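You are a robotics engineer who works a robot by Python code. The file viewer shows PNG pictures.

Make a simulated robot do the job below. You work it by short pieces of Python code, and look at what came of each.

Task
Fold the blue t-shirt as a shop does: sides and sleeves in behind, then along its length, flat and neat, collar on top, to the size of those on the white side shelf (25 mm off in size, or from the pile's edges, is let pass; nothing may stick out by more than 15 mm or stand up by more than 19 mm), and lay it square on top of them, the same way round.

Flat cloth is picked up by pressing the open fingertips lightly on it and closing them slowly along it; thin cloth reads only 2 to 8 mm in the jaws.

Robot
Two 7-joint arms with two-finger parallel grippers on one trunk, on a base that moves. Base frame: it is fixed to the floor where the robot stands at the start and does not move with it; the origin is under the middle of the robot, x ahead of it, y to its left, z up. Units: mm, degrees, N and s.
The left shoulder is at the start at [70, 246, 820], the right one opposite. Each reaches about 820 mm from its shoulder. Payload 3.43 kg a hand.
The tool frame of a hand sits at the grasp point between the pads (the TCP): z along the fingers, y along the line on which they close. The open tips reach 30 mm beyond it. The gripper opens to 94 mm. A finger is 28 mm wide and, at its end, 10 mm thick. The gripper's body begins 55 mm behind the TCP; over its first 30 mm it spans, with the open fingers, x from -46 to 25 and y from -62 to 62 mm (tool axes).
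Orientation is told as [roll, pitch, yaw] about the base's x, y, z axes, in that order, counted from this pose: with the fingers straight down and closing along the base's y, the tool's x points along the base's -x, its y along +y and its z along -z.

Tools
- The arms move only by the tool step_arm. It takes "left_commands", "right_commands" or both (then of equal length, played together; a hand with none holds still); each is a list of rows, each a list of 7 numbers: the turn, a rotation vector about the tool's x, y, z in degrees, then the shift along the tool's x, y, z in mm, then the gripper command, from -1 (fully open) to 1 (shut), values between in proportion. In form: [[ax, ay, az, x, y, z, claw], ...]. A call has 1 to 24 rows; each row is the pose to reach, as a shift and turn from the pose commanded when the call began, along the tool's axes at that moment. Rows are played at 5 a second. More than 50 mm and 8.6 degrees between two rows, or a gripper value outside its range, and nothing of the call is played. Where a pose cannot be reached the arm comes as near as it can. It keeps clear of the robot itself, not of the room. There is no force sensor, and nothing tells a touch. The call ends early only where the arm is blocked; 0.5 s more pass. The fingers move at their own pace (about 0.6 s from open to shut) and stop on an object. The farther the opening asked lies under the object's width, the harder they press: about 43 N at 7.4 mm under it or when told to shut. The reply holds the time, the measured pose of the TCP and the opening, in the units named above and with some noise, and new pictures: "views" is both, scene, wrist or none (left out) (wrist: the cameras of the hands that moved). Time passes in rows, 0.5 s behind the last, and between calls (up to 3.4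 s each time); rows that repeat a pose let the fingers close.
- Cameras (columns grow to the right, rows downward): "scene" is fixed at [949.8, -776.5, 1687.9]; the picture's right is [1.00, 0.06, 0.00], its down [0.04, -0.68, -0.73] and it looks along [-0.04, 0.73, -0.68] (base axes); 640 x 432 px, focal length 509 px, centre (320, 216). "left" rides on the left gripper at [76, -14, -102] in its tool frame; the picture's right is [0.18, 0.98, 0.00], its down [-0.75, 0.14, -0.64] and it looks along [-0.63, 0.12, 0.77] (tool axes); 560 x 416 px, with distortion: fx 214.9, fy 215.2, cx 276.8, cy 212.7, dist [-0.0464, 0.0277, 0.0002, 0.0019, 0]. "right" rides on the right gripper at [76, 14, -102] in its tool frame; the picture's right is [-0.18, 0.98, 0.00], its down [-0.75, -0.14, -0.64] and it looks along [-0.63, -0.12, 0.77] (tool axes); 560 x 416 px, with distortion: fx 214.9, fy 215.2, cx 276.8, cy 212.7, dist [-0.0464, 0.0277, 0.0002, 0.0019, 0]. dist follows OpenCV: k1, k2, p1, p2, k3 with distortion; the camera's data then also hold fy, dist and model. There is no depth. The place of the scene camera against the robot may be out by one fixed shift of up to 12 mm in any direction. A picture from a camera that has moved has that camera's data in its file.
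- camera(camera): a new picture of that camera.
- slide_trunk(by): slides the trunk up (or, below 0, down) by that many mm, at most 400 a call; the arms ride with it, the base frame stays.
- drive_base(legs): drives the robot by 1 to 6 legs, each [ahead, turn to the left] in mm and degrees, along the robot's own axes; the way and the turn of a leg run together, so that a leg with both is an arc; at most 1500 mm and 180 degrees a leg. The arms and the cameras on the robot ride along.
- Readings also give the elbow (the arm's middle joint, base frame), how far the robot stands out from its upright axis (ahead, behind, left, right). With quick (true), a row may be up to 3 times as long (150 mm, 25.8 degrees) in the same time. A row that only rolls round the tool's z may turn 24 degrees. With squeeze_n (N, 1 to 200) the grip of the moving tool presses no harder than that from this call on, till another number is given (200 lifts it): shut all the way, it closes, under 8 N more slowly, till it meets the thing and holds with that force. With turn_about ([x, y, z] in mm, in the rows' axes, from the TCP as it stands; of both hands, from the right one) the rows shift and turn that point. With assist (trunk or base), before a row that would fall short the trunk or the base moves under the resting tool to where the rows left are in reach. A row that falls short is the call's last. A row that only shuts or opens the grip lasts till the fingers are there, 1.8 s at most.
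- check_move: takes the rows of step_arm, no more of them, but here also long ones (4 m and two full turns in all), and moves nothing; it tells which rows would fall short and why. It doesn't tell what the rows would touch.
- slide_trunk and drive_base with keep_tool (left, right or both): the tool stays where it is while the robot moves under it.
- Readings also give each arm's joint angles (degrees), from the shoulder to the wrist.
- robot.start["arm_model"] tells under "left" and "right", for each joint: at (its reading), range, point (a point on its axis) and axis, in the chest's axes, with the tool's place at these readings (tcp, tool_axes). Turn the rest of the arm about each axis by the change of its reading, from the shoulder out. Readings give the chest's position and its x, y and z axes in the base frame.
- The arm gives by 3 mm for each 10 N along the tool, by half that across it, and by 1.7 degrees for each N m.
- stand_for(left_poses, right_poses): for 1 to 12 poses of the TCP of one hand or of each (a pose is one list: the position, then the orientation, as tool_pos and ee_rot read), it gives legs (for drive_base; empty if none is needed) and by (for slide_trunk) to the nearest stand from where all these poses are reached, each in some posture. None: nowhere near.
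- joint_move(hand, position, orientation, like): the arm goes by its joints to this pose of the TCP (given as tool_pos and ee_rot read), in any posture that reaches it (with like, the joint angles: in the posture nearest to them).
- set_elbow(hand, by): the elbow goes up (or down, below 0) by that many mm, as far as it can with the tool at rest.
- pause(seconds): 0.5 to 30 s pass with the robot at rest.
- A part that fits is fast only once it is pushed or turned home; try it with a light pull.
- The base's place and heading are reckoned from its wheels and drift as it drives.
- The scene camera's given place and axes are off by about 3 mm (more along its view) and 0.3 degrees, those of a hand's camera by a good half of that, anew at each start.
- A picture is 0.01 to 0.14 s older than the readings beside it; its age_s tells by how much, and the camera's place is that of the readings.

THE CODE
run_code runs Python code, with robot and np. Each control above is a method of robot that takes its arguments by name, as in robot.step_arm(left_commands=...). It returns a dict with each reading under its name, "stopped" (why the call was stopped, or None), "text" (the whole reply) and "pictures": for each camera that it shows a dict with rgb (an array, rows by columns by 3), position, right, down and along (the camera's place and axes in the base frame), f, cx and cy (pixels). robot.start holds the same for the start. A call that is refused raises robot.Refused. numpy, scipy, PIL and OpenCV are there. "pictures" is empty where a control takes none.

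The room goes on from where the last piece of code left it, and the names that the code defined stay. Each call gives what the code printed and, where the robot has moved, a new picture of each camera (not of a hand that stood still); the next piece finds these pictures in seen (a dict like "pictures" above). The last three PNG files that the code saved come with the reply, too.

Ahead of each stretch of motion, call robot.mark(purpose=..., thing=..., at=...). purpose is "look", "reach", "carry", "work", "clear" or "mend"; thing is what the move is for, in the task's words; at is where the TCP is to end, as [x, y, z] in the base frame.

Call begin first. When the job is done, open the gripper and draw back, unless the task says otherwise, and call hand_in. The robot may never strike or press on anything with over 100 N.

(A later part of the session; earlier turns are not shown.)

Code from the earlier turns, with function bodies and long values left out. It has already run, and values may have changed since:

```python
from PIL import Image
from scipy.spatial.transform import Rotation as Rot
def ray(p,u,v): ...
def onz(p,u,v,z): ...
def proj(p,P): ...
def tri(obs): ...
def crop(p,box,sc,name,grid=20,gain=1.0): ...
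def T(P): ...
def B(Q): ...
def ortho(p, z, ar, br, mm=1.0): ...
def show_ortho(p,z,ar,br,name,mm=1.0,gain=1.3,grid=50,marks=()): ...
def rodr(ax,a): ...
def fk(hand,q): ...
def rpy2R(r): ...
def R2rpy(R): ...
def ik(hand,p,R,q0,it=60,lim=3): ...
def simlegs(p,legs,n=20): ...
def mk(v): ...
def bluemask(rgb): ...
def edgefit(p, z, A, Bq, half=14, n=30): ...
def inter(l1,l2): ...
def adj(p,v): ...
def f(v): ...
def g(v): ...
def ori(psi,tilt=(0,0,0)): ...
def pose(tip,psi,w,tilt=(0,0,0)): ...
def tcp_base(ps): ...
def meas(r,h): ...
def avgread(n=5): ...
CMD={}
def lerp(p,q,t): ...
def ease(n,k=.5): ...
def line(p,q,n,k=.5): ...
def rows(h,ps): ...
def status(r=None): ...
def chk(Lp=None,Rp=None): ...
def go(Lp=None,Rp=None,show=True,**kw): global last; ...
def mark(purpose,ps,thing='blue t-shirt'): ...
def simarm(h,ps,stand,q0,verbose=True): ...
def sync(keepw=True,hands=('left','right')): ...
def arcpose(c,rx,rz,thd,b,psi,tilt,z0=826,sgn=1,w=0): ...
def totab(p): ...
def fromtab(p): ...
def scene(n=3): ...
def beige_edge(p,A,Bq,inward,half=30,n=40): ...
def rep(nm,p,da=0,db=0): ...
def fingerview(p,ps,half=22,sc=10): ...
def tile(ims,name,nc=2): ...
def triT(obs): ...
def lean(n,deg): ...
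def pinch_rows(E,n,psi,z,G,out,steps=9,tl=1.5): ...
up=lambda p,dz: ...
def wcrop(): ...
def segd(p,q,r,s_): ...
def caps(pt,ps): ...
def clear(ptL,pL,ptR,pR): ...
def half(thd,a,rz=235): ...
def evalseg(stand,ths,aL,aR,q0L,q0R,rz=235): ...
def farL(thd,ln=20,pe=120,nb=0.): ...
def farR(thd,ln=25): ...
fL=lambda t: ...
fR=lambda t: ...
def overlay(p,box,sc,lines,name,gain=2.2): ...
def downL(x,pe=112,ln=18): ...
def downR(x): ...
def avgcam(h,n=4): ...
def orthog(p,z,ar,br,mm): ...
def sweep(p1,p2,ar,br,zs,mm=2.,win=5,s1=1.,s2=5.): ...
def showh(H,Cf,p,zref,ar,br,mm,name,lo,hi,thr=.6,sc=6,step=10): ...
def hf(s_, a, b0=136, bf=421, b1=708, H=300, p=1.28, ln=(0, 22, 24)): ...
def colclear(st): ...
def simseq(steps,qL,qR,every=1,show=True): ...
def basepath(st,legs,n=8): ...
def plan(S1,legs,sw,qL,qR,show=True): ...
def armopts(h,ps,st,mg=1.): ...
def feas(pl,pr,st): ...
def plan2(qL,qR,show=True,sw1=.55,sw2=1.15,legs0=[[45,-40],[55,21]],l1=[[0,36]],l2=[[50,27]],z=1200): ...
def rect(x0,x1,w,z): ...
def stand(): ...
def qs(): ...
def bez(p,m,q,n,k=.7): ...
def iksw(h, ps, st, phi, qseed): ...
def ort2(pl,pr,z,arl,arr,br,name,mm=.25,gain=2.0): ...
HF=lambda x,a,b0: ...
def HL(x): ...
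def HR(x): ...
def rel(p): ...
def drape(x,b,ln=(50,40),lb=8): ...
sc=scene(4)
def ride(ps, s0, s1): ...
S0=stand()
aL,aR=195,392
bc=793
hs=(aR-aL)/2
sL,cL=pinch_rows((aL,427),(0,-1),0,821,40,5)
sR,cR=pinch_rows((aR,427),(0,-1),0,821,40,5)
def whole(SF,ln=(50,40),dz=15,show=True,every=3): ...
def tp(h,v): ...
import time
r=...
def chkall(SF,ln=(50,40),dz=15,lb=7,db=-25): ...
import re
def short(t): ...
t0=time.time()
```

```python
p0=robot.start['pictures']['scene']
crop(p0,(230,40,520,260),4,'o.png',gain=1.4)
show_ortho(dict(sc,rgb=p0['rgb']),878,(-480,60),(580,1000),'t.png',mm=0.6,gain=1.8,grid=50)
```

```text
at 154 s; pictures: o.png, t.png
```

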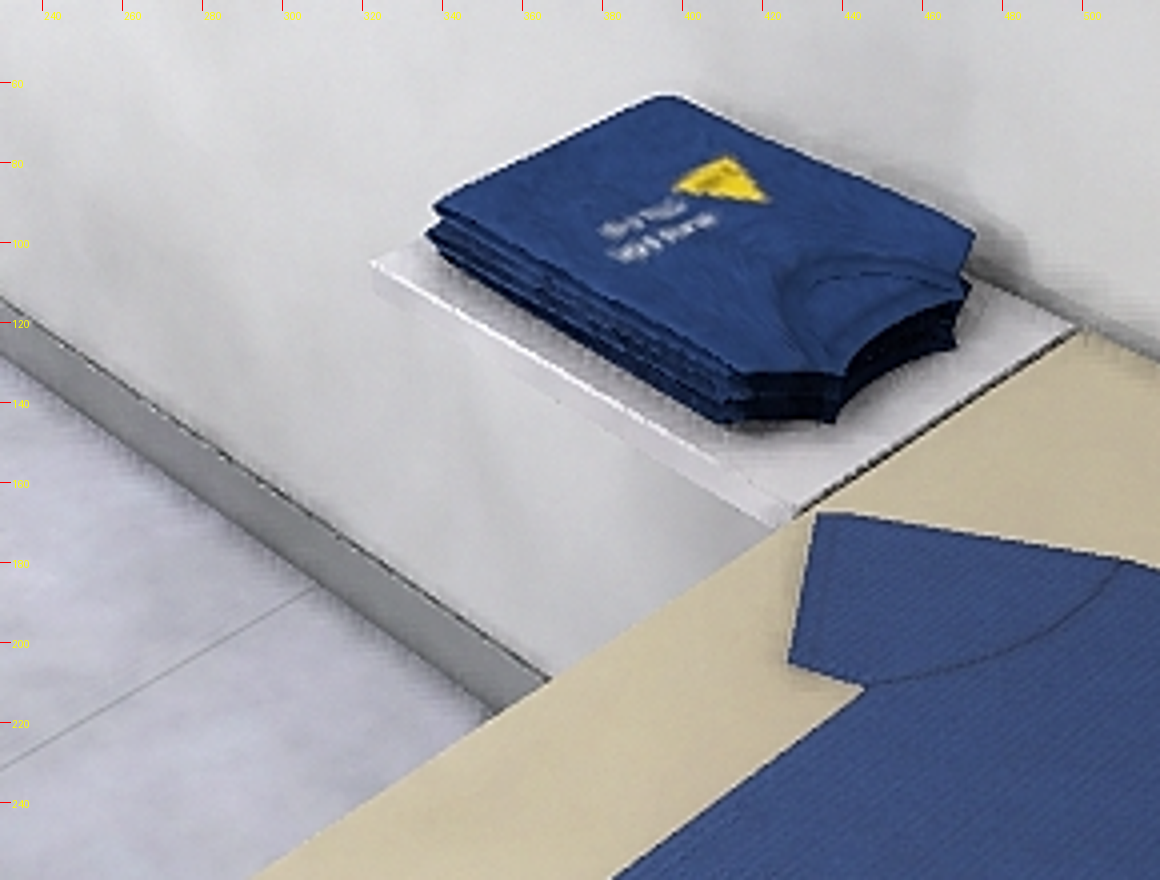

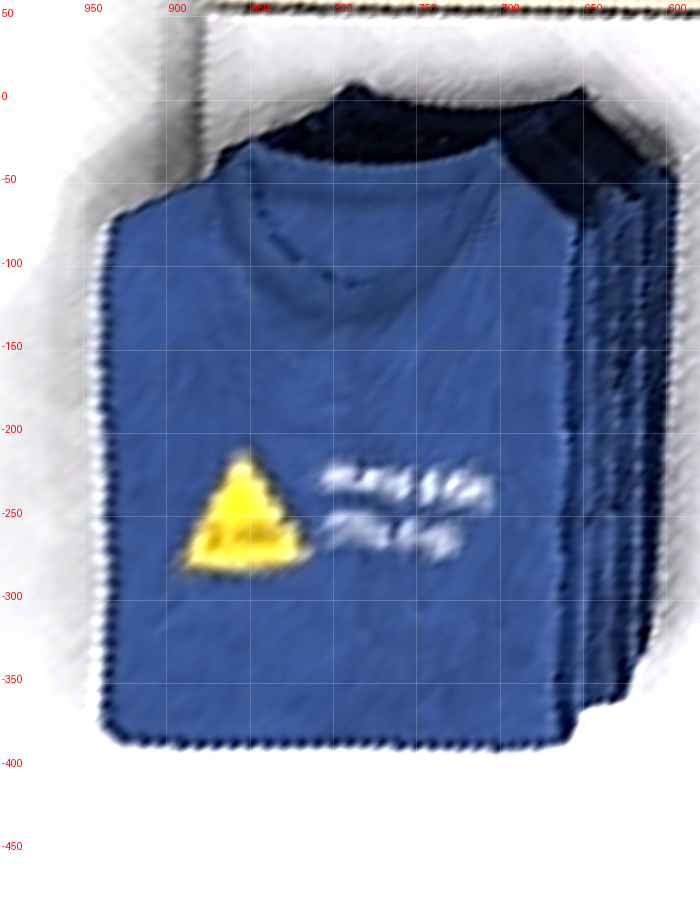

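```python
def pinch2(E,n,psi,z,G,out,t0=4,t1=9,steps=9):
    E=np.array(E,float); n=np.array(n,float); inner=E-(G-out)*n; P=[]
    for w in np.linspace(G,0,steps+1):
        tl=np.interp(w,[8,G],[t1,t0]); we=max(w,8)
        P.append(pose([*(inner+n*we/2),z+(we/2+5)*np.sin(np.radians(tl))],psi,w,lean(n,tl)))
    return P[0],P[1:]+[P[-1]]*2
sL,cL=pinch2((aL,427),(0,-1),0,820.5,47,8); sR,cR=pinch2((aR,427),(0,-1),0,820.5,47,8)
Lp=bez(CMD['left'],sL[0]+[0,-4,125],sL,12); Rp=bez(CMD['right'],sR[0]+[0,-4,125],sR,12)
print([p[0].round(0).tolist() for p in Lp])
chk(Lp+cL,Rp+cR)
mark('reach',sL)
go(Lp,Rp)
wcrop()
sc=scene(3); crop(sc,(400,130,640,320),5,'s.png',gain=1.8)
```

```text
[[189.0, 606.0, 973.0], [189.0, 585.0, 968.0], [190.0, 559.0, 962.0], [191.0, 533.0, 952.0], [192.0, 507.0, 939.0], [193.0, 485.0, 923.0], [194.0, 467.0, 905.0], [194.0, 455.0, 885.0], [195.0, 447.0, 865.0], [195.0, 444.0, 847.0], [195.0, 442.0, 832.0], [195.0, 442.0, 822.0]]
every row is in reach
NOTE ["left joints allow a turn about the tool's z of: [270.0, -80.0]", "right joints allow a turn about the tool's z of: [200.0, -290.0]"]
left tip [194.  444.3 825.9] cmd [195.  442.5 822.5] w 47.7 zdir [ 0.    0.08 -1.  ] q [94, -17, 63, 100, -71, -78, 96] elbow [  79.  699. 1205.]
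right tip [393.  444.3 826.3] cmd [392.  442.5 822.5] w 47.5 zdir [ 0.    0.08 -1.  ] q [133, 13, 0, 125, -42, -8, 80] elbow [ 361.  346. 1369.]
base [-70. 367.] 43.7 chest z 1199.9 t 158.3 stopped None
at 158 s; pictures: scene, right, left, w.png, s.png
```

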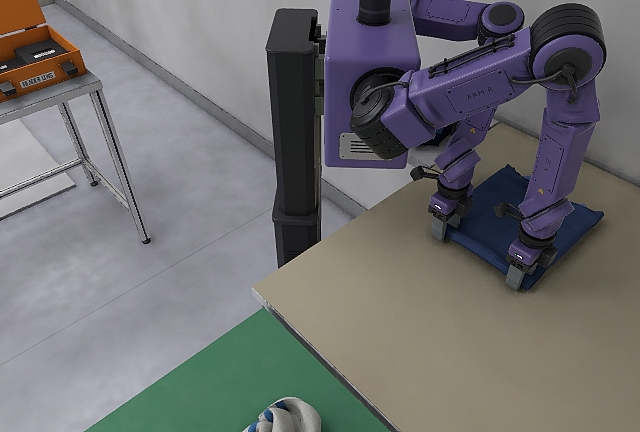

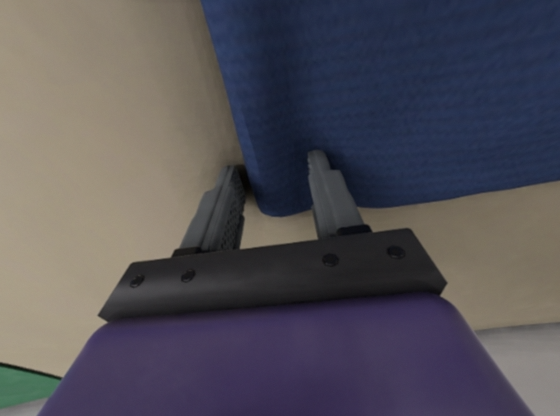

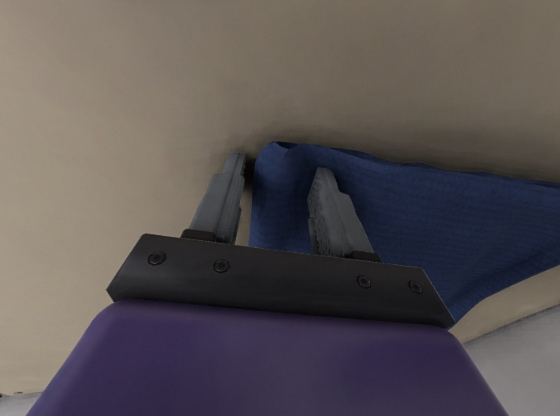

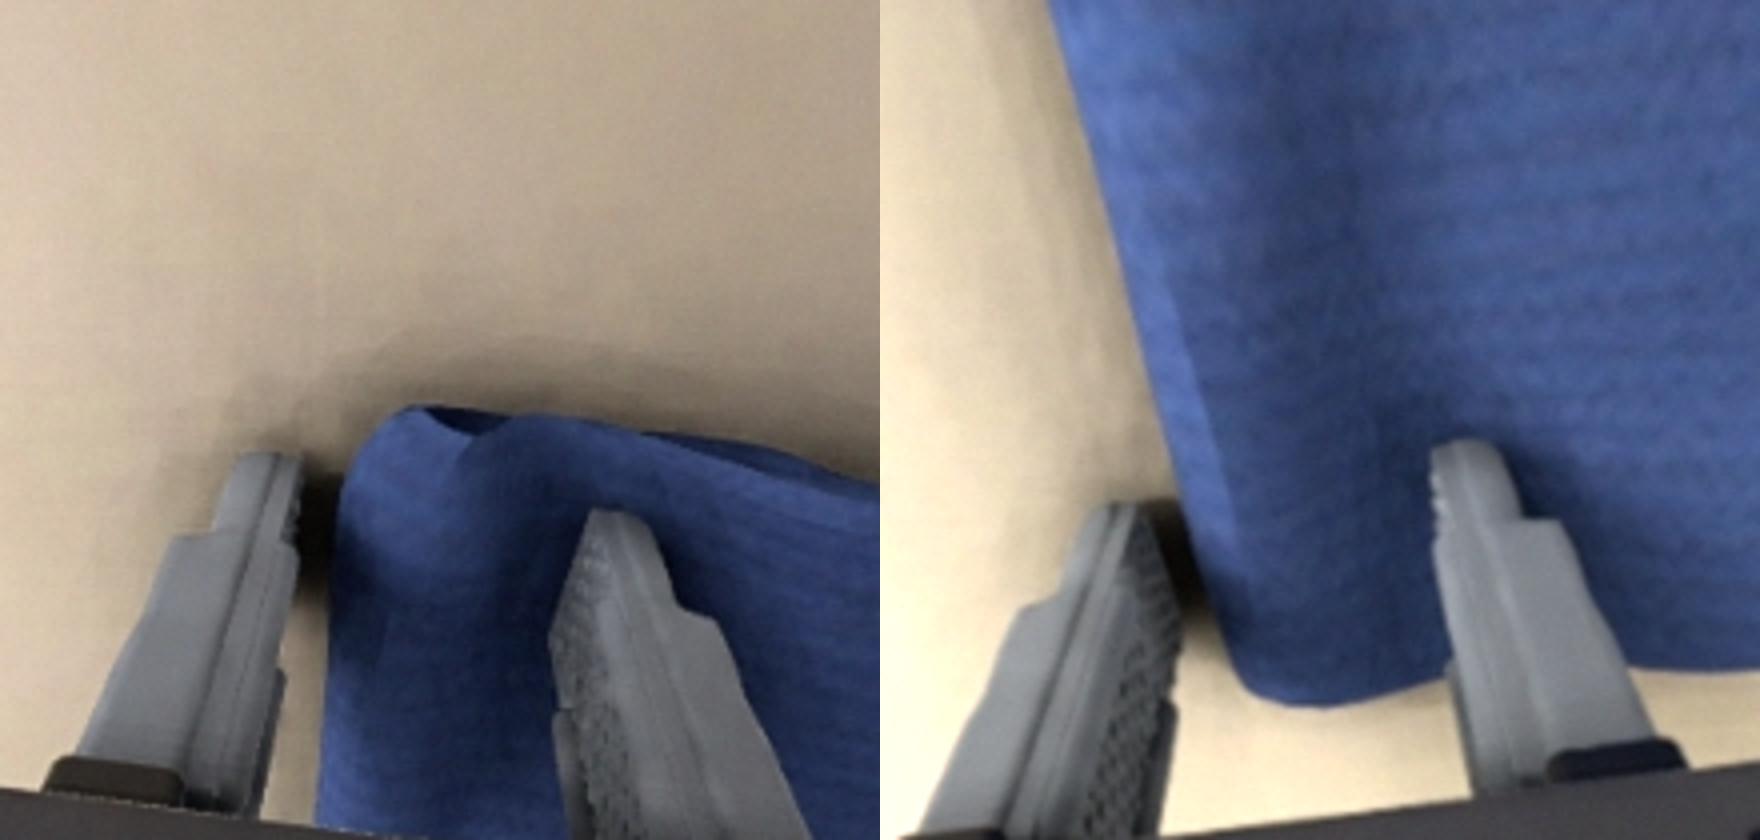

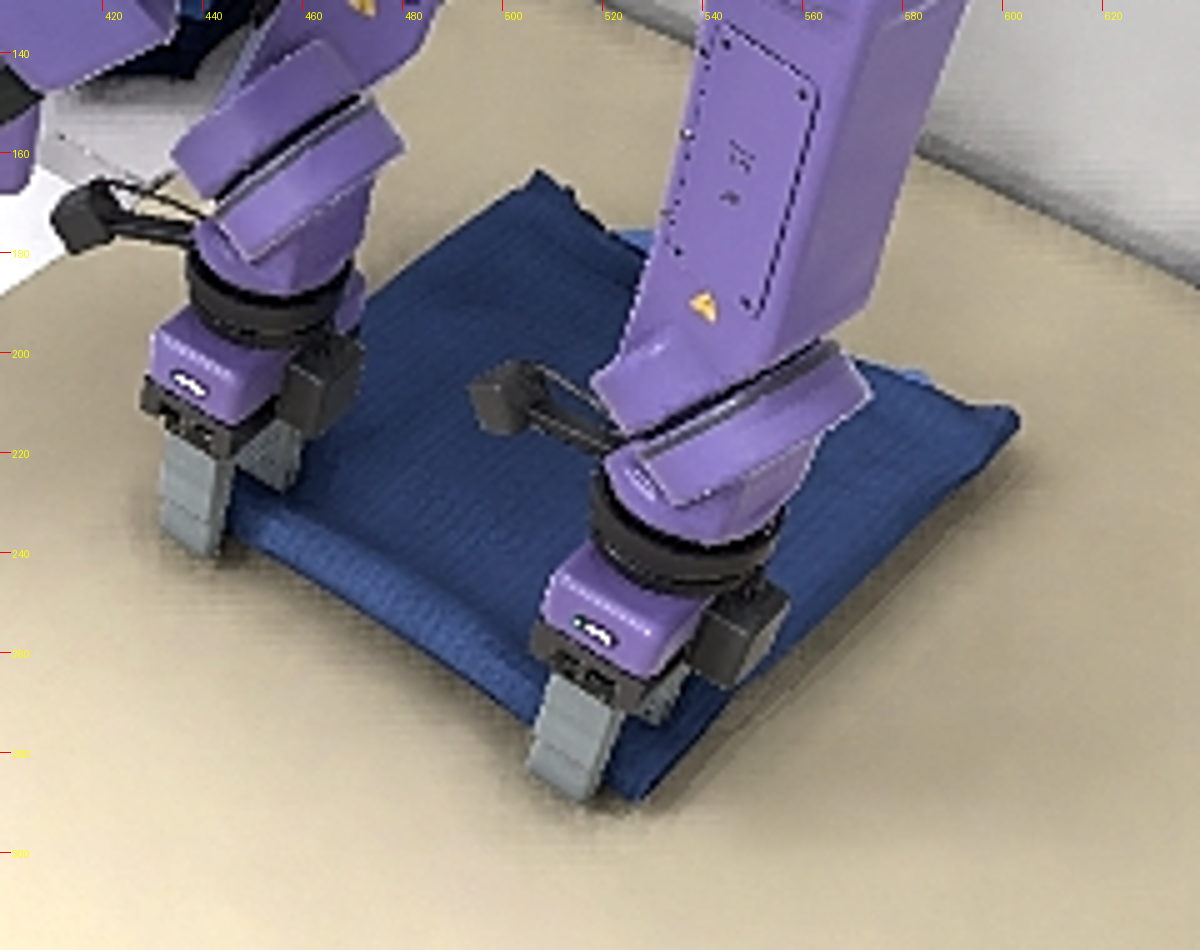

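```python
mark('reach',cL[-1])
go(cL,cR)
wcrop()
sc=scene(3); crop(sc,(400,130,640,320),5,'s.png',gain=1.8)
```

```text
NOTE ["left joints allow a turn about the tool's z of: [270.0, -70.0]", "right joints allow a turn about the tool's z of: [210.0, -290.0]"]
left tip [196.4 459.3 827. ] cmd [195.  462.  821.9] w 7.6 zdir [ 0.01  0.16 -0.99] q [94, -17, 63, 100, -71, -82, 98] elbow [  85.  698. 1207.]
right tip [392.8 457.5 825.5] cmd [392.  462.  821.9] w 8.4 zdir [ 0.    0.15 -0.99] q [132, 14, 0, 124, -44, -3, 78] elbow [ 364.  348. 1367.]
base [-70. 367.] 43.6 chest z 1199.7 t 160.6 stopped None
at 161 s; pictures: scene, right, left, w.png, s.png
```

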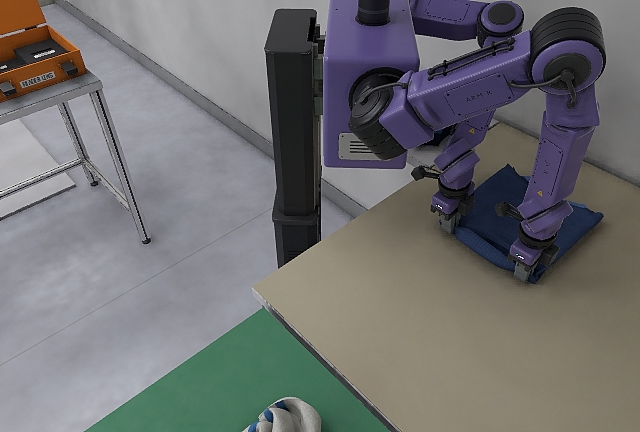

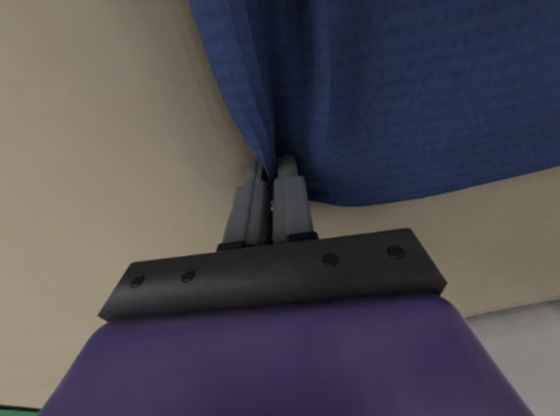

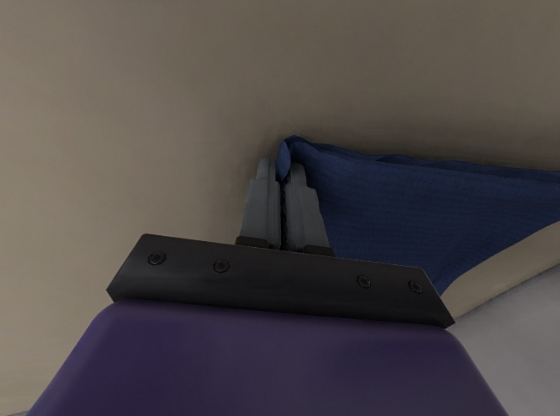

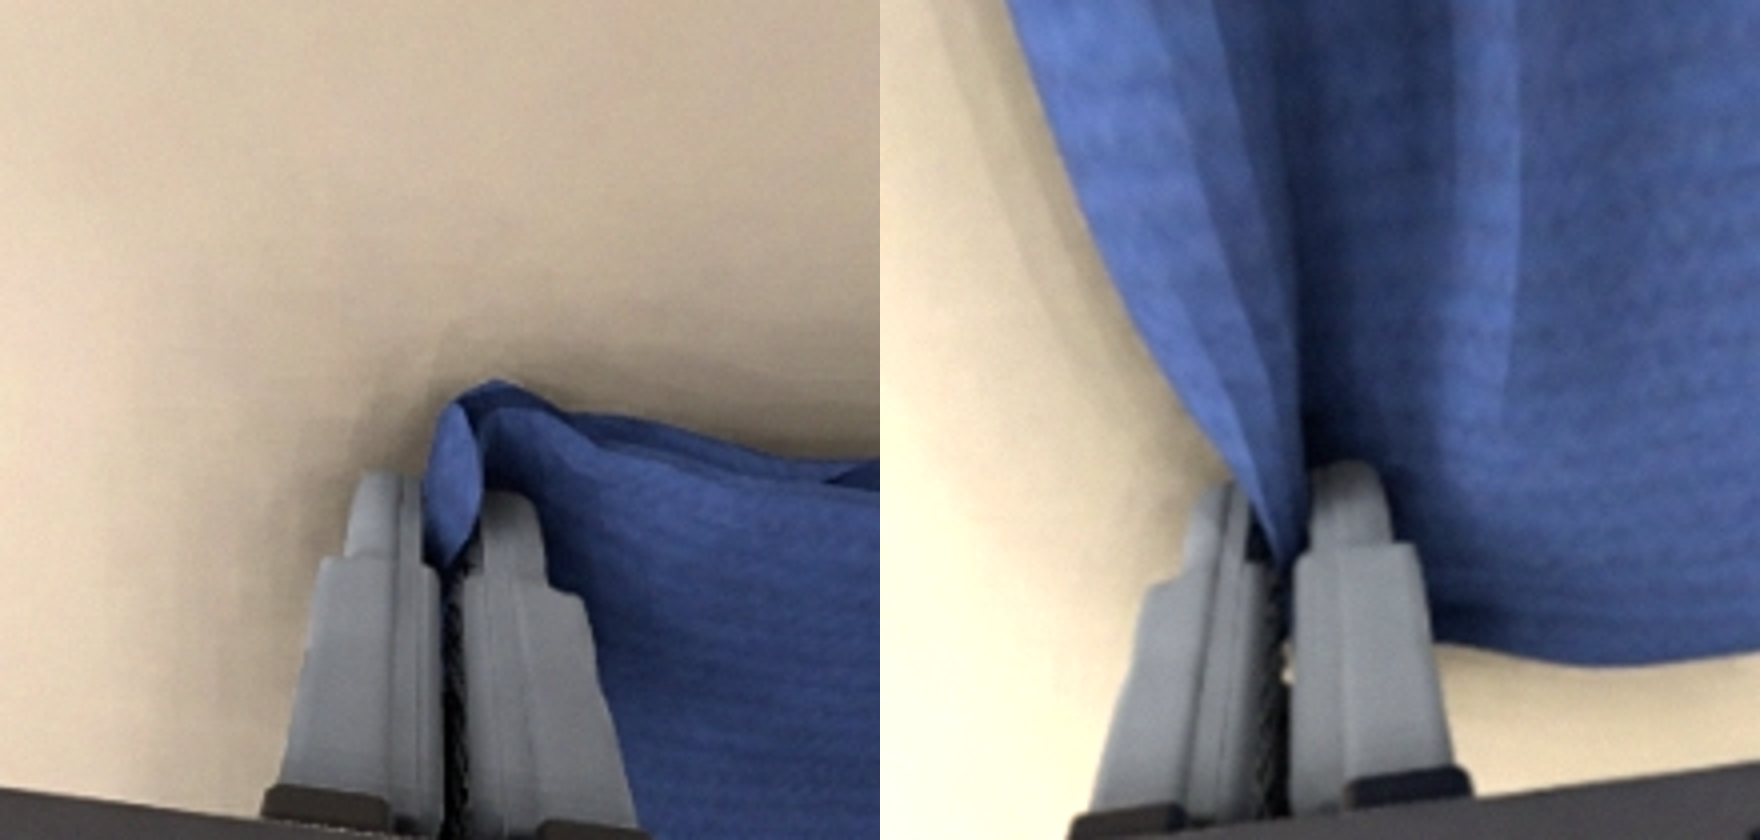

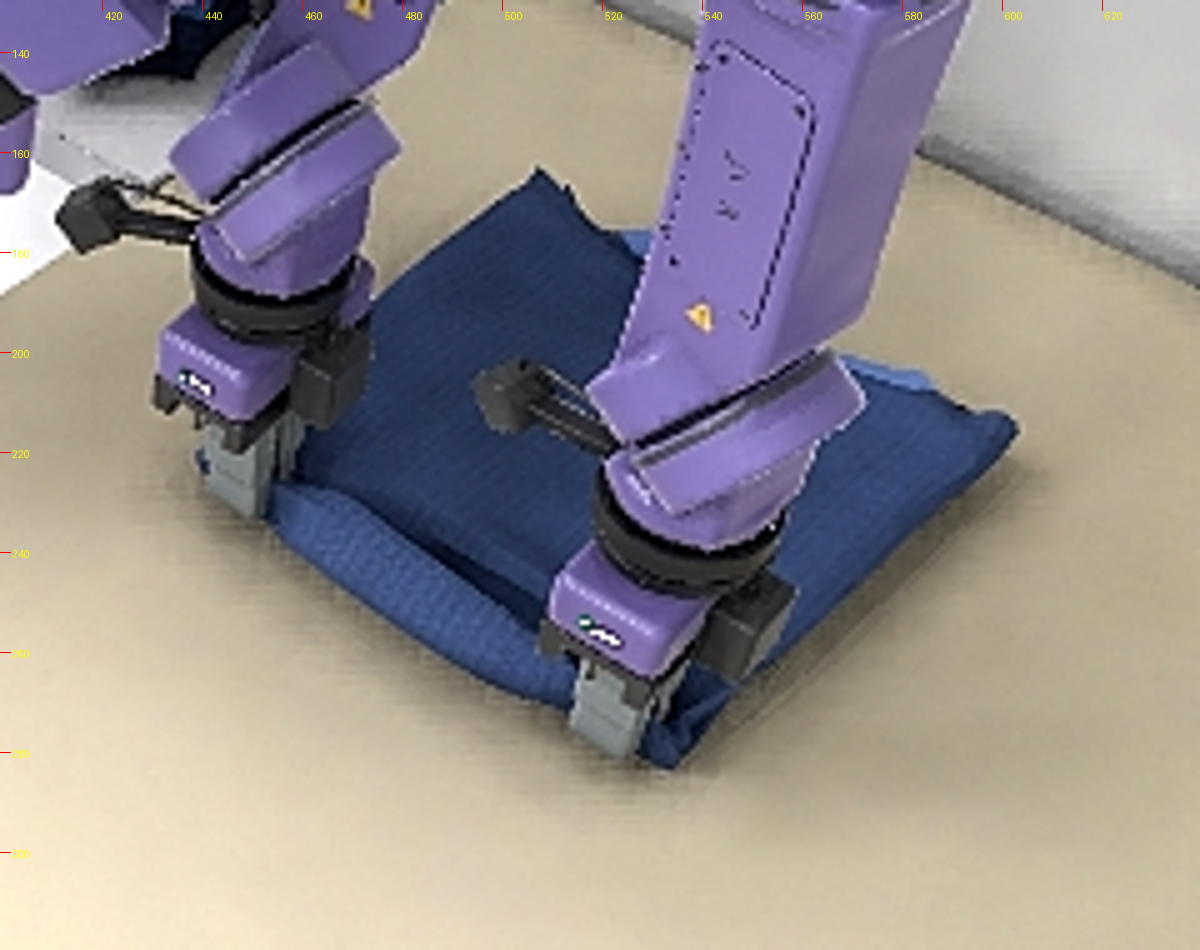

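```python
SF=(-260,365,108,S0[3]); LN=(50,40); LB=6
dl0=up(drape(0,bc-hs-25,LN,LB),15); dr0=up(drape(0,bc+hs-25,LN,LB),15)
kl,kr=ride(dl0,SF,S0),ride(dr0,SF,S0); print(kl[0].round(0),kr[0].round(0))
gl,gr=CMD['left'],CMD['right']; rotT=90-(SF[2]-S0[2])
def liftp(t):
    c0=(gl[0]+gr[0])/2; c1=(kl[0]+kr[0])/2; u=t**2.2
    c=c0+(c1-c0)*u; c[2]=c0[2]+(c1[2]-c0[2])*(1-(1-t)**1.25); c[1]+=35*np.sin(np.pi*min(1,t/0.8))*(1-t)
    Rz=Rot.from_euler('z',rotT*u,degrees=True).as_matrix(); Rb=Rot.from_euler('z',-rotT,degrees=True).as_matrix()
    Rm=Rz@lerp(gl,(kl[0],Rb@kl[1],0),t)[1]; d=Rz@np.array([hs,0,0])
    return (c-d,Rm,0.),(c+d,Rm,0.)
ts=np.r_[0.42*ease(10,.7),0.42+0.58*ease(16,.8)]
LP=[liftp(t)[0] for t in ts]; RP=[liftp(t)[1] for t in ts]
print(np.round(LP[-1][0]-kl[0],1),np.round(RP[-1][0]-kr[0],1))
chk(LP[1::2]+[ride(drape(x,bc-hs,LN,LB),SF,S0) for x in np.linspace(0,1,11)],RP[1::2]+[ride(drape(x,bc+hs,LN,LB),SF,S0) for x in np.linspace(0,1,11)])
r,_,_=simseq([(a,b,S0) for a,b in zip(LP,RP)],*qs(),3)
```

```text
[ 322.  255. 1215.] [ 499.  340. 1215.]
[0. 0. 0.] [0. 0. 0.]
every row is in reach
0 [195. 465. 832.] [ -70  367   44 1199] e0/0 d33 w190 c28 [95, -15, 63, 102, -70, -82, 97] [134, 13, 1, 124, -42, -6, 79]
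3 [197. 475. 896.] [ -70  367   44 1199] e0/0 d33 w142 c28 [99, -4, 71, 110, -65, -81, 93] [144, 14, 7, 124, -32, -29, 85]
6 [205. 468. 972.] [ -70  367   44 1199] e0/0 d33 w112 c28 [102, 4, 81, 113, -57, -81, 89] [152, 12, 11, 120, -20, -54, 87]
9 [ 213.  451. 1016.] [ -70  367   44 1199] e0/0 d33 w107 c28 [103, 6, 87, 113, -52, -80, 89] [157, 11, 12, 117, -14, -67, 87]
12 [ 219.  437. 1043.] [ -70  367   44 1199] e0/0 d33 w109 c28 [103, 6, 90, 111, -49, -79, 89] [159, 10, 12, 116, -12, -75, 87]
15 [ 236.  401. 1094.] [ -70  367   44 1199] e0/0 d33 w119 c28 [105, 3, 95, 108, -47, -76, 92] [164, 9, 11, 113, -9, -88, 85]
18 [ 262.  349. 1149.] [ -70  367   44 1199] e0/0 d32 w144 c28 [107, -2, 100, 102, -49, -70, 97] [167, 18, 15, 112, -13, -107, 91]
21 [ 294.  298. 1192.] [ -70  367   44 1199] e0/0 d28 w178 c28 [110, -9, 102, 95, -55, -61, 104] [167, 31, 22, 112, -17, -131, 102]
24 [ 318.  260. 1213.] [ -70  367   44 1199] e0/0 d7 w208 c28 [113, -15, 102, 90, -61, -54, 110] [167, 40, 26, 115, -17, -147, 109]
25 [ 322.  255. 1215.] [ -70  367   44 1199] e0/0 d4 w212 c28 [114, -16, 102, 89, -62, -53, 110] [167, 41, 26, 115, -17, -149, 110]
at 161 s; pictures: scene
```

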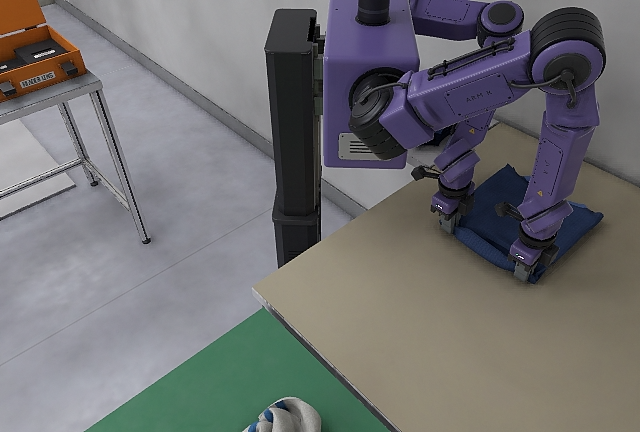

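```python
SF=(-258,365,107,S0[3])
def mk(a,b,z,l): 
    p=drape(0,b,(l,l),LB); return (np.array([a,b,z],float),p[1],0.)
kl,kr=ride(mk(-15,bc-hs-25,1206,48),SF,S0),ride(mk(-15,bc+hs-25,1206,48),SF,S0); print(kl[0].round(0),kr[0].round(0))
rotT=90-(SF[2]-S0[2])
LP=[liftp(t)[0] for t in ts]; RP=[liftp(t)[1] for t in ts]
xs=np.linspace(0.1,1,10)
chk(LP[1::2]+[ride(drape(x,bc-hs,LN,LB),SF,S0) for x in xs],RP[1::2]+[ride(drape(x,bc+hs,LN,LB),SF,S0) for x in xs])
r,_,_=simseq([(a,b,S0) for a,b in zip(LP,RP)],*qs(),25)
mark('carry',LP[-1])
go(LP[:10],RP[:10])
wcrop()
sc=scene(3); crop(sc,(400,60,640,300),4,'s.png',gain=1.8)
```

```text
[ 312.  286. 1206.] [ 488.  374. 1206.]
every row is in reach
0 [195. 465. 832.] [ -70  367   44 1199] e0/0 d33 w190 c28 [95, -15, 63, 102, -70, -82, 97] [134, 13, 1, 124, -42, -6, 79]
25 [ 312.  286. 1206.] [ -70  367   44 1199] e0/0 d18 w187 c28 [114, -10, 101, 95, -61, -55, 112] [167, 29, 24, 113, -22, -131, 97]
NOTE ["left joints allow a turn about the tool's z of: [300.0, -150.0]", "right joints allow a turn about the tool's z of: [110.0, -340.0]"]
left tip [ 211.   457.8 1013.4] cmd [ 211.   455.9 1011.6] w 6.9 zdir [ 0.06 -0.25 -0.97] q [104, 6, 85, 113, -51, -80, 88] elbow [  13.  787. 1267.]
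right tip [ 407.8  469.6 1009.8] cmd [ 407.5  469.4 1011.6] w 7.4 zdir [ 0.06 -0.25 -0.97] q [156, 12, 12, 117, -16, -66, 88] elbow [ 293.  297. 1448.]
base [-70. 367.] 43.6 chest z 1199.0 t 163.2 stopped None
at 165 s; pictures: scene, right, left, w.png, s.png
```

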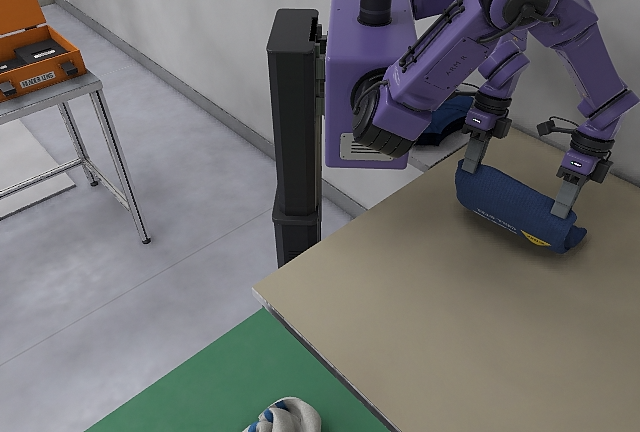

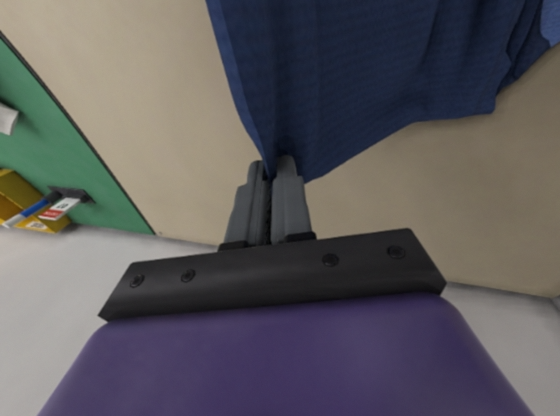

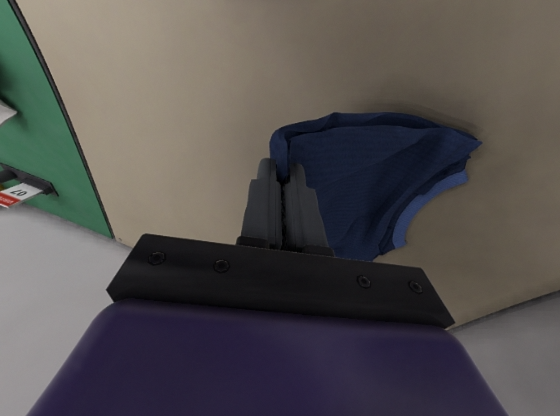

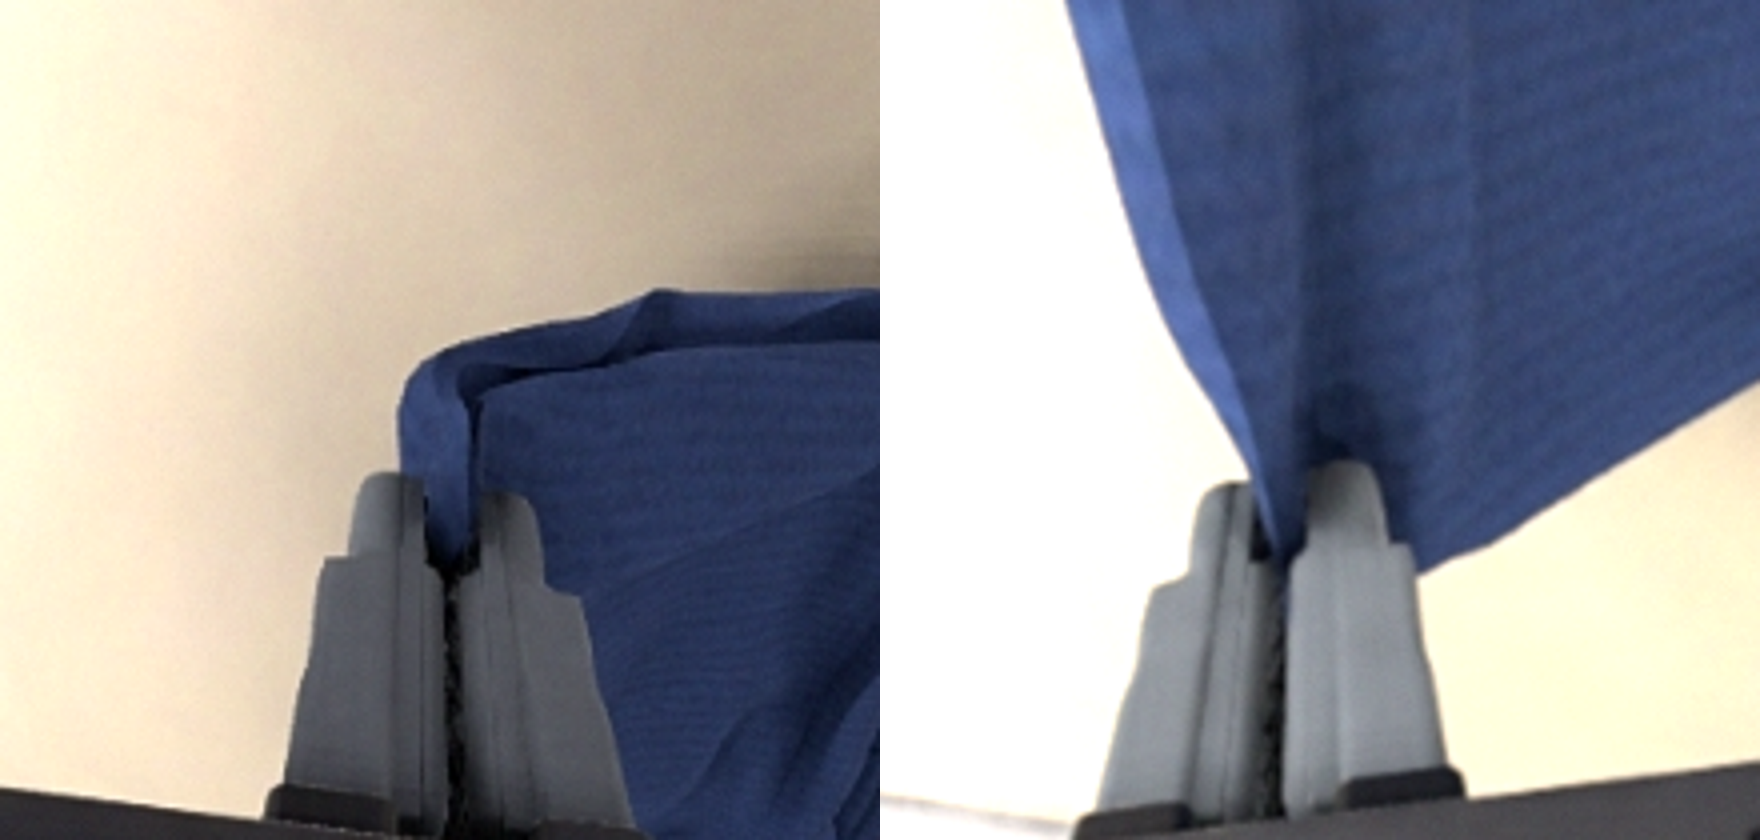

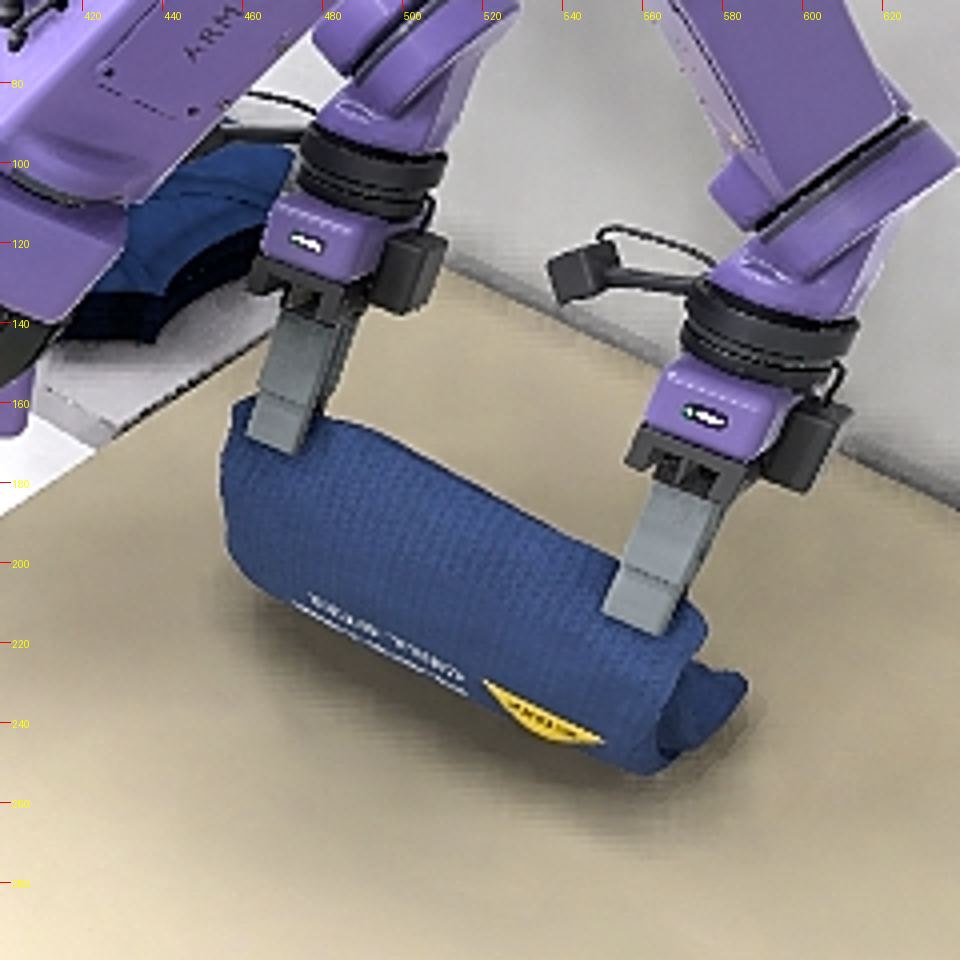

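```python
chk(LP[10:],RP[10:])
go(LP[10:],RP[10:])
pL=avgcam('left',2); pR=avgcam('right',2)
tile([Image.fromarray(np.clip(p['rgb']*1.7,0,255).astype(np.uint8)).resize((840,624),Image.BICUBIC) for p in (pL,pR)],'w.png')
sc=scene(3); crop(sc,(400,20,640,320),4,'s.png',gain=1.8)
```

```text
every row is in reach
NOTE ["left joints allow a turn about the tool's z of: [290.0, -140.0]", "right joints allow a turn about the tool's z of: [80.0, -300.0]"]
left tip [ 312.7  284.8 1207.2] cmd [ 311.5  285.7 1206. ] w 6.8 zdir [ 0.43 -0.61 -0.66] q [114, -11, 101, 94, -61, -54, 111] elbow [  49.  707. 1315.]
right tip [ 487.6  374.  1204.9] cmd [ 487.7  373.9 1206. ] w 7.0 zdir [ 0.43 -0.62 -0.66] q [170, 24, 19, 113, -23, -123, 90] elbow [ 280.  211. 1460.]
base [-70. 367.] 43.6 chest z 1199.0 t 172.4 stopped None
at 173 s; pictures: scene, right, left, w.png, s.png
```

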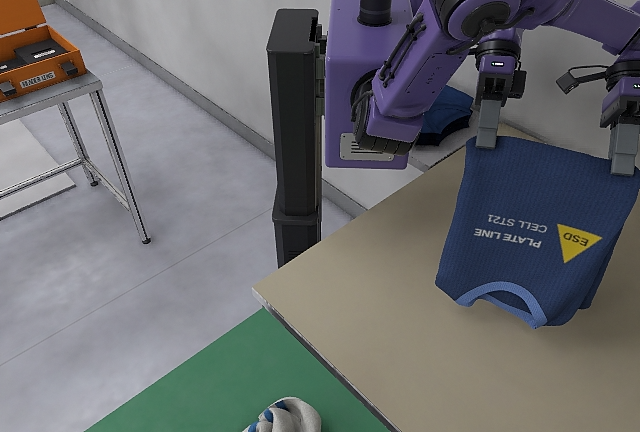

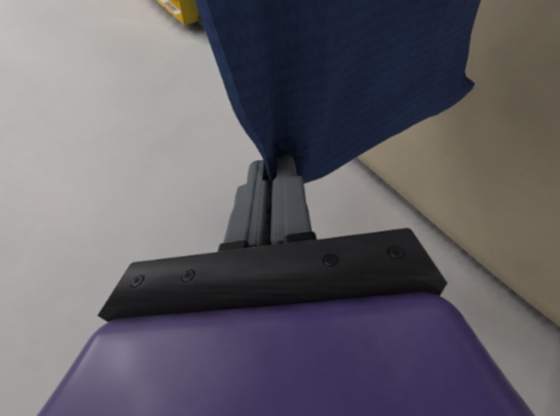

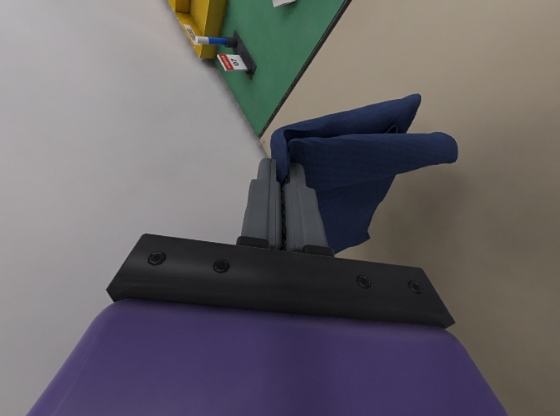

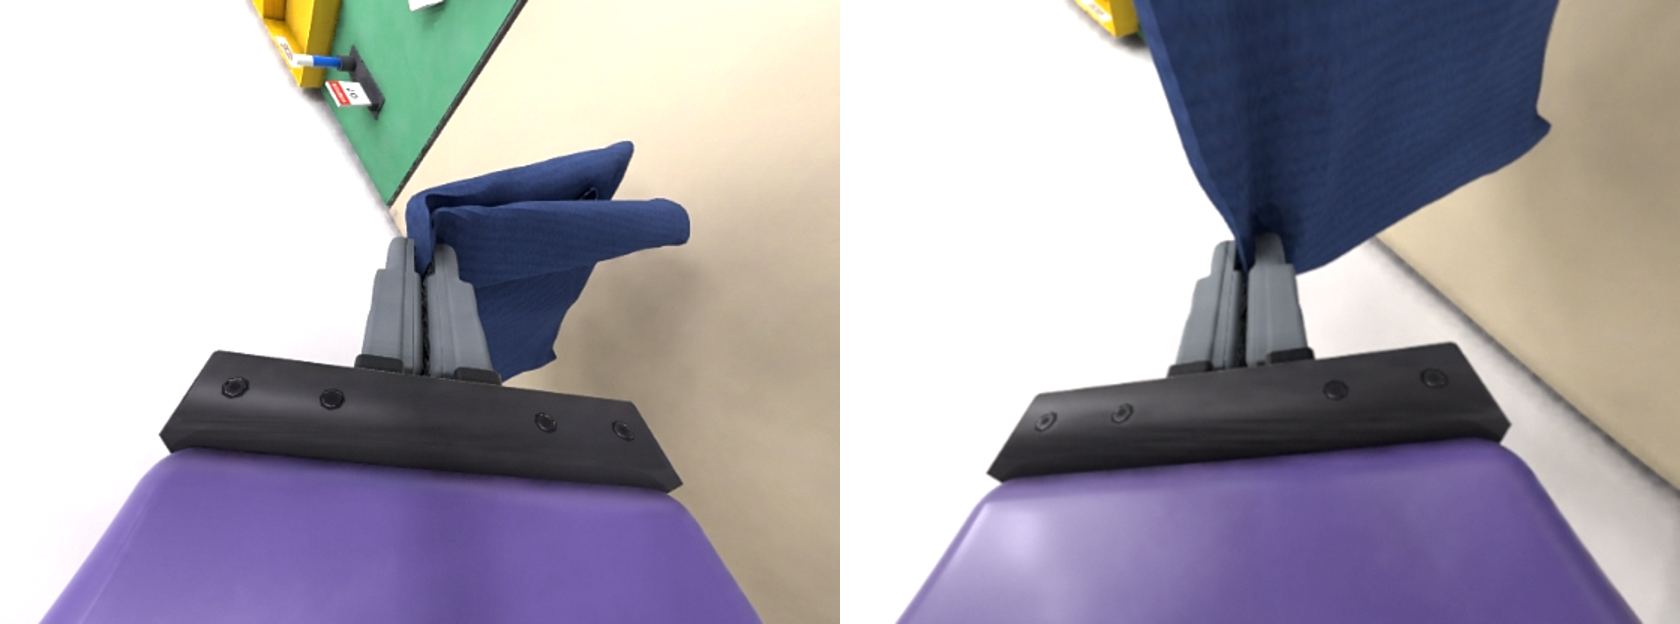

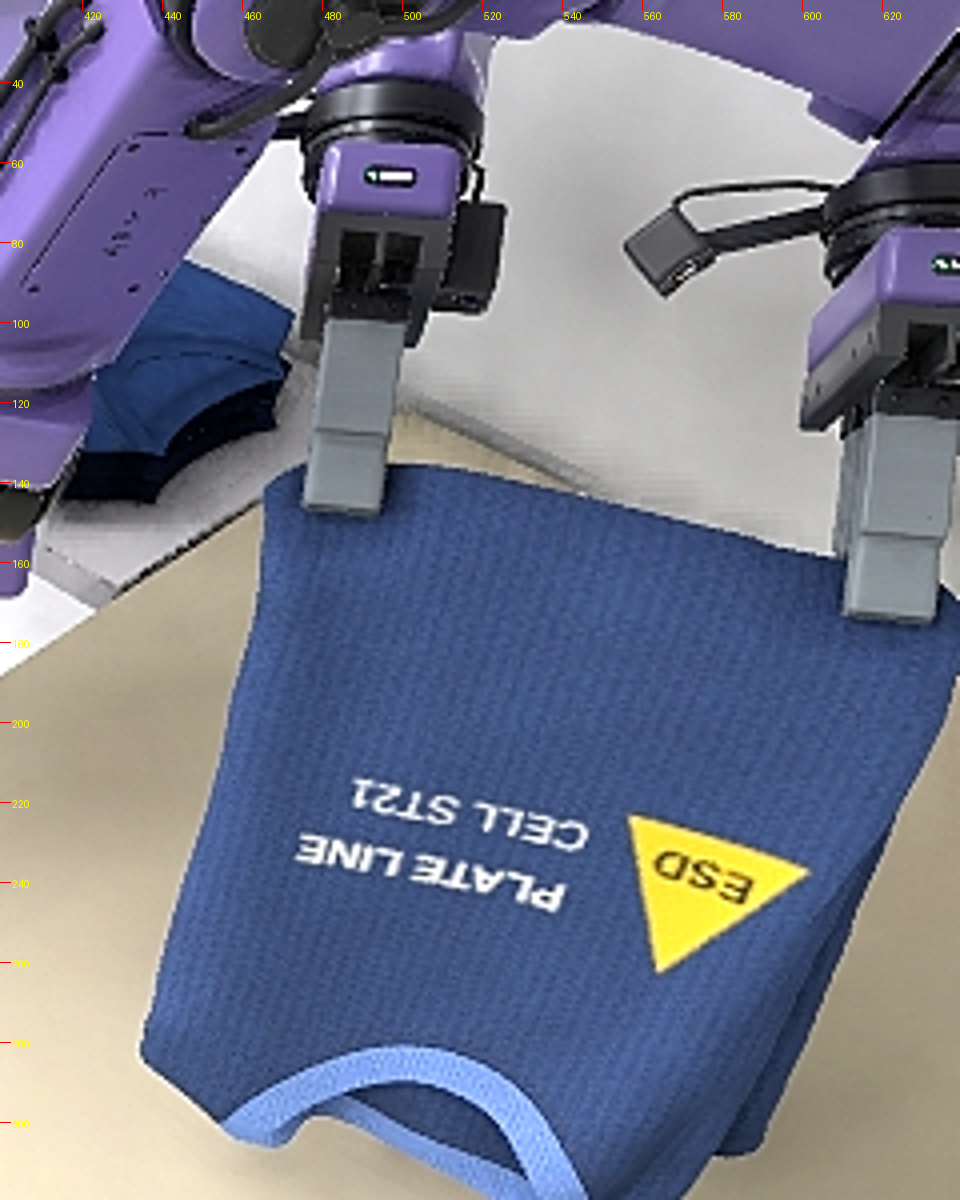

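```python
from scipy.optimize import least_squares
S1=stand(); qL1,qR1=qs()
ptL=simarm('left',[CMD['left']],S1,qL1,False)[0][2]; ptR=simarm('right',[CMD['right']],S1,qR1,False)[0][2]
def evalpath(legs):
    P=basepath(S1,legs,12); o=[]
    for st in P:
        l=ride(CMD['left'],S1,st)[0]; r_=ride(CMD['right'],S1,st)[0]
        el=ride((ptL[3],np.eye(3),0),S1,st)[0]
        o.append((np.hypot(st[0]-33,st[1]-11),colclear(st),l[0],l[1],r_[1],el[1]))
    o=np.array(o); print(np.round(legs).tolist(),'end',np.round(P[-1]),'leg %.0f col %.0f  minA_left %.0f minB_left %.0f maxB_right %.0f maxB_elbow %.0f'%(o[:,0].min(),o[:,1].min(),o[:,2].min(),o[:,3].min(),o[:,4].max(),o[:,5].max()))
for t1 in(-6,-12,-18,-24):
    s_=least_squares(lambda x:simlegs(S1[:3],[[x[0],t1],[x[1],SF[2]-S1[2]-t1]])[-1][:2]-np.array(SF[:2]),[-280,190]).x
    evalpath([[s_[0],t1],[s_[1],SF[2]-S1[2]-t1]])
for t1,t3 in((-10,20),(-10,35),(-16,20),(-16,35)):
    f=lambda x:[[x[0],t1],[0,SF[2]-S1[2]-t1-t3],[x[1],t3]]
    s_=least_squares(lambda x:simlegs(S1[:3],f(x))[-1][:2]-np.array(SF[:2]),[-280,190]).x
    evalpath(f(s_))
print(T(onz(sc,290,410,840)))
```

```text
[[-341.0, -6.0], [246.0, 69.0]] end [-258.  365.  107. 1199.] leg 333 col 49  minA_left -15 minB_left 25 maxB_right 867 maxB_elbow 689
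[[-335.0, -12.0], [233.0, 75.0]] end [-258.  365.  107. 1199.] leg 336 col 50  minA_left -15 minB_left 4 maxB_right 867 maxB_elbow 688
[[-329.0, -18.0], [219.0, 81.0]] end [-258.  365.  107. 1199.] leg 339 col 51  minA_left -15 minB_left -14 maxB_right 867 maxB_elbow 688
[[-321.0, -24.0], [205.0, 87.0]] end [-258.  365.  107. 1199.] leg 342 col 52  minA_left -26 minB_left -29 maxB_right 867 maxB_elbow 687
[[-220.0, -10.0], [0.0, 53.0], [137.0, 20.0]] end [-258.  365.  107. 1199.] leg 337 col 43  minA_left -15 minB_left 84 maxB_right 867 maxB_elbow 695
[[-243.0, -10.0], [0.0, 38.0], [152.0, 35.0]] end [-258.  365.  107. 1199.] leg 337 col 44  minA_left -15 minB_left 69 maxB_right 867 maxB_elbow 694
[[-214.0, -16.0], [0.0, 59.0], [124.0, 20.0]] end [-258.  365.  107. 1199.] leg 342 col 44  minA_left -15 minB_left 60 maxB_right 867 maxB_elbow 694
[[-234.0, -16.0], [0.0, 44.0], [136.0, 35.0]] end [-258.  365.  107. 1199.] leg 341 col 45  minA_left -15 minB_left 48 maxB_right 867 maxB_elbow 693
[ 281.03769822 -114.17613936  840.        ]
at 173 s; pictures: none, as the robot has not moved
```

```python
t1=-10
s_=least_squares(lambda x:simlegs(S1[:3],[[x[0],t1],[x[1],SF[2]-S1[2]-t1]])[-1][:2]-np.array(SF[:2]),[-280,190]).x
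legs=[[round(float(s_[0]),1),t1],[round(float(s_[1]),1),round(float(SF[2]-S1[2]-t1),1)]]; print(legs)
mark('carry',ride(CMD['left'],S1,SF))
last=robot.drive_base(legs=legs); print(last['text'][-400:]); sync(); status()
pL=avgcam('left',3); pR=avgcam('right',3)
tile([Image.fromarray(np.clip(p['rgb']*1.5,0,255).astype(np.uint8)).resize((840,624),Image.BICUBIC) for p in (pL,pR)],'w.png')
sc=scene(3); crop(sc,(300,0,600,220),4,'s.png',gain=1.6)
rep('L',pL); rep('R',pR)
```

```text
[[-337.0, -10], [237.2, 73.4]]
 1459.5]
trunk travel left (down, up): [-779.0, 61.0]
robot x, y, heading: [888.3, 209.7, -2.9]
stands out: [489.0, 272.0, 309.0, 425.0]
chest position: [887.6, 212.0, 1198.8]
chest axes: [[0.9989, -0.0472, -0.0002], [0.0472, 0.9989, 0.0003], [0.0002, -0.0003, 1.0]]
stopped in leg 1: the robot was blocked (the scanner: something stands in the base's way); the commanded pose is now the measured one
left tip [ 243.7  208.5 1206.4] cmd [ 243.7  208.5 1206.4] w 6.8 zdir [ 0.4  -0.63 -0.67] q [114, -11, 101, 94, -61, -54, 111] elbow [  -0.  639. 1316.]
right tip [ 421.5  289.3 1206.6] cmd [ 421.5  289.3 1206.6] w 7.0 zdir [ 0.4  -0.63 -0.66] q [170, 24, 19, 113, -23, -123, 90] elbow [ 211.  137. 1460.]
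base [-133.  303.] 41.2 chest z 1198.8 t 178.2 stopped stopped in leg 1: the robot was blocked (the scanner: something stands in the base's way); the commanded pose is now the measured one
L | side b=1.4 at a=323 slope -1.21 n13
R
at 178 s; pictures: scene, right, left, w.png, s.png
```

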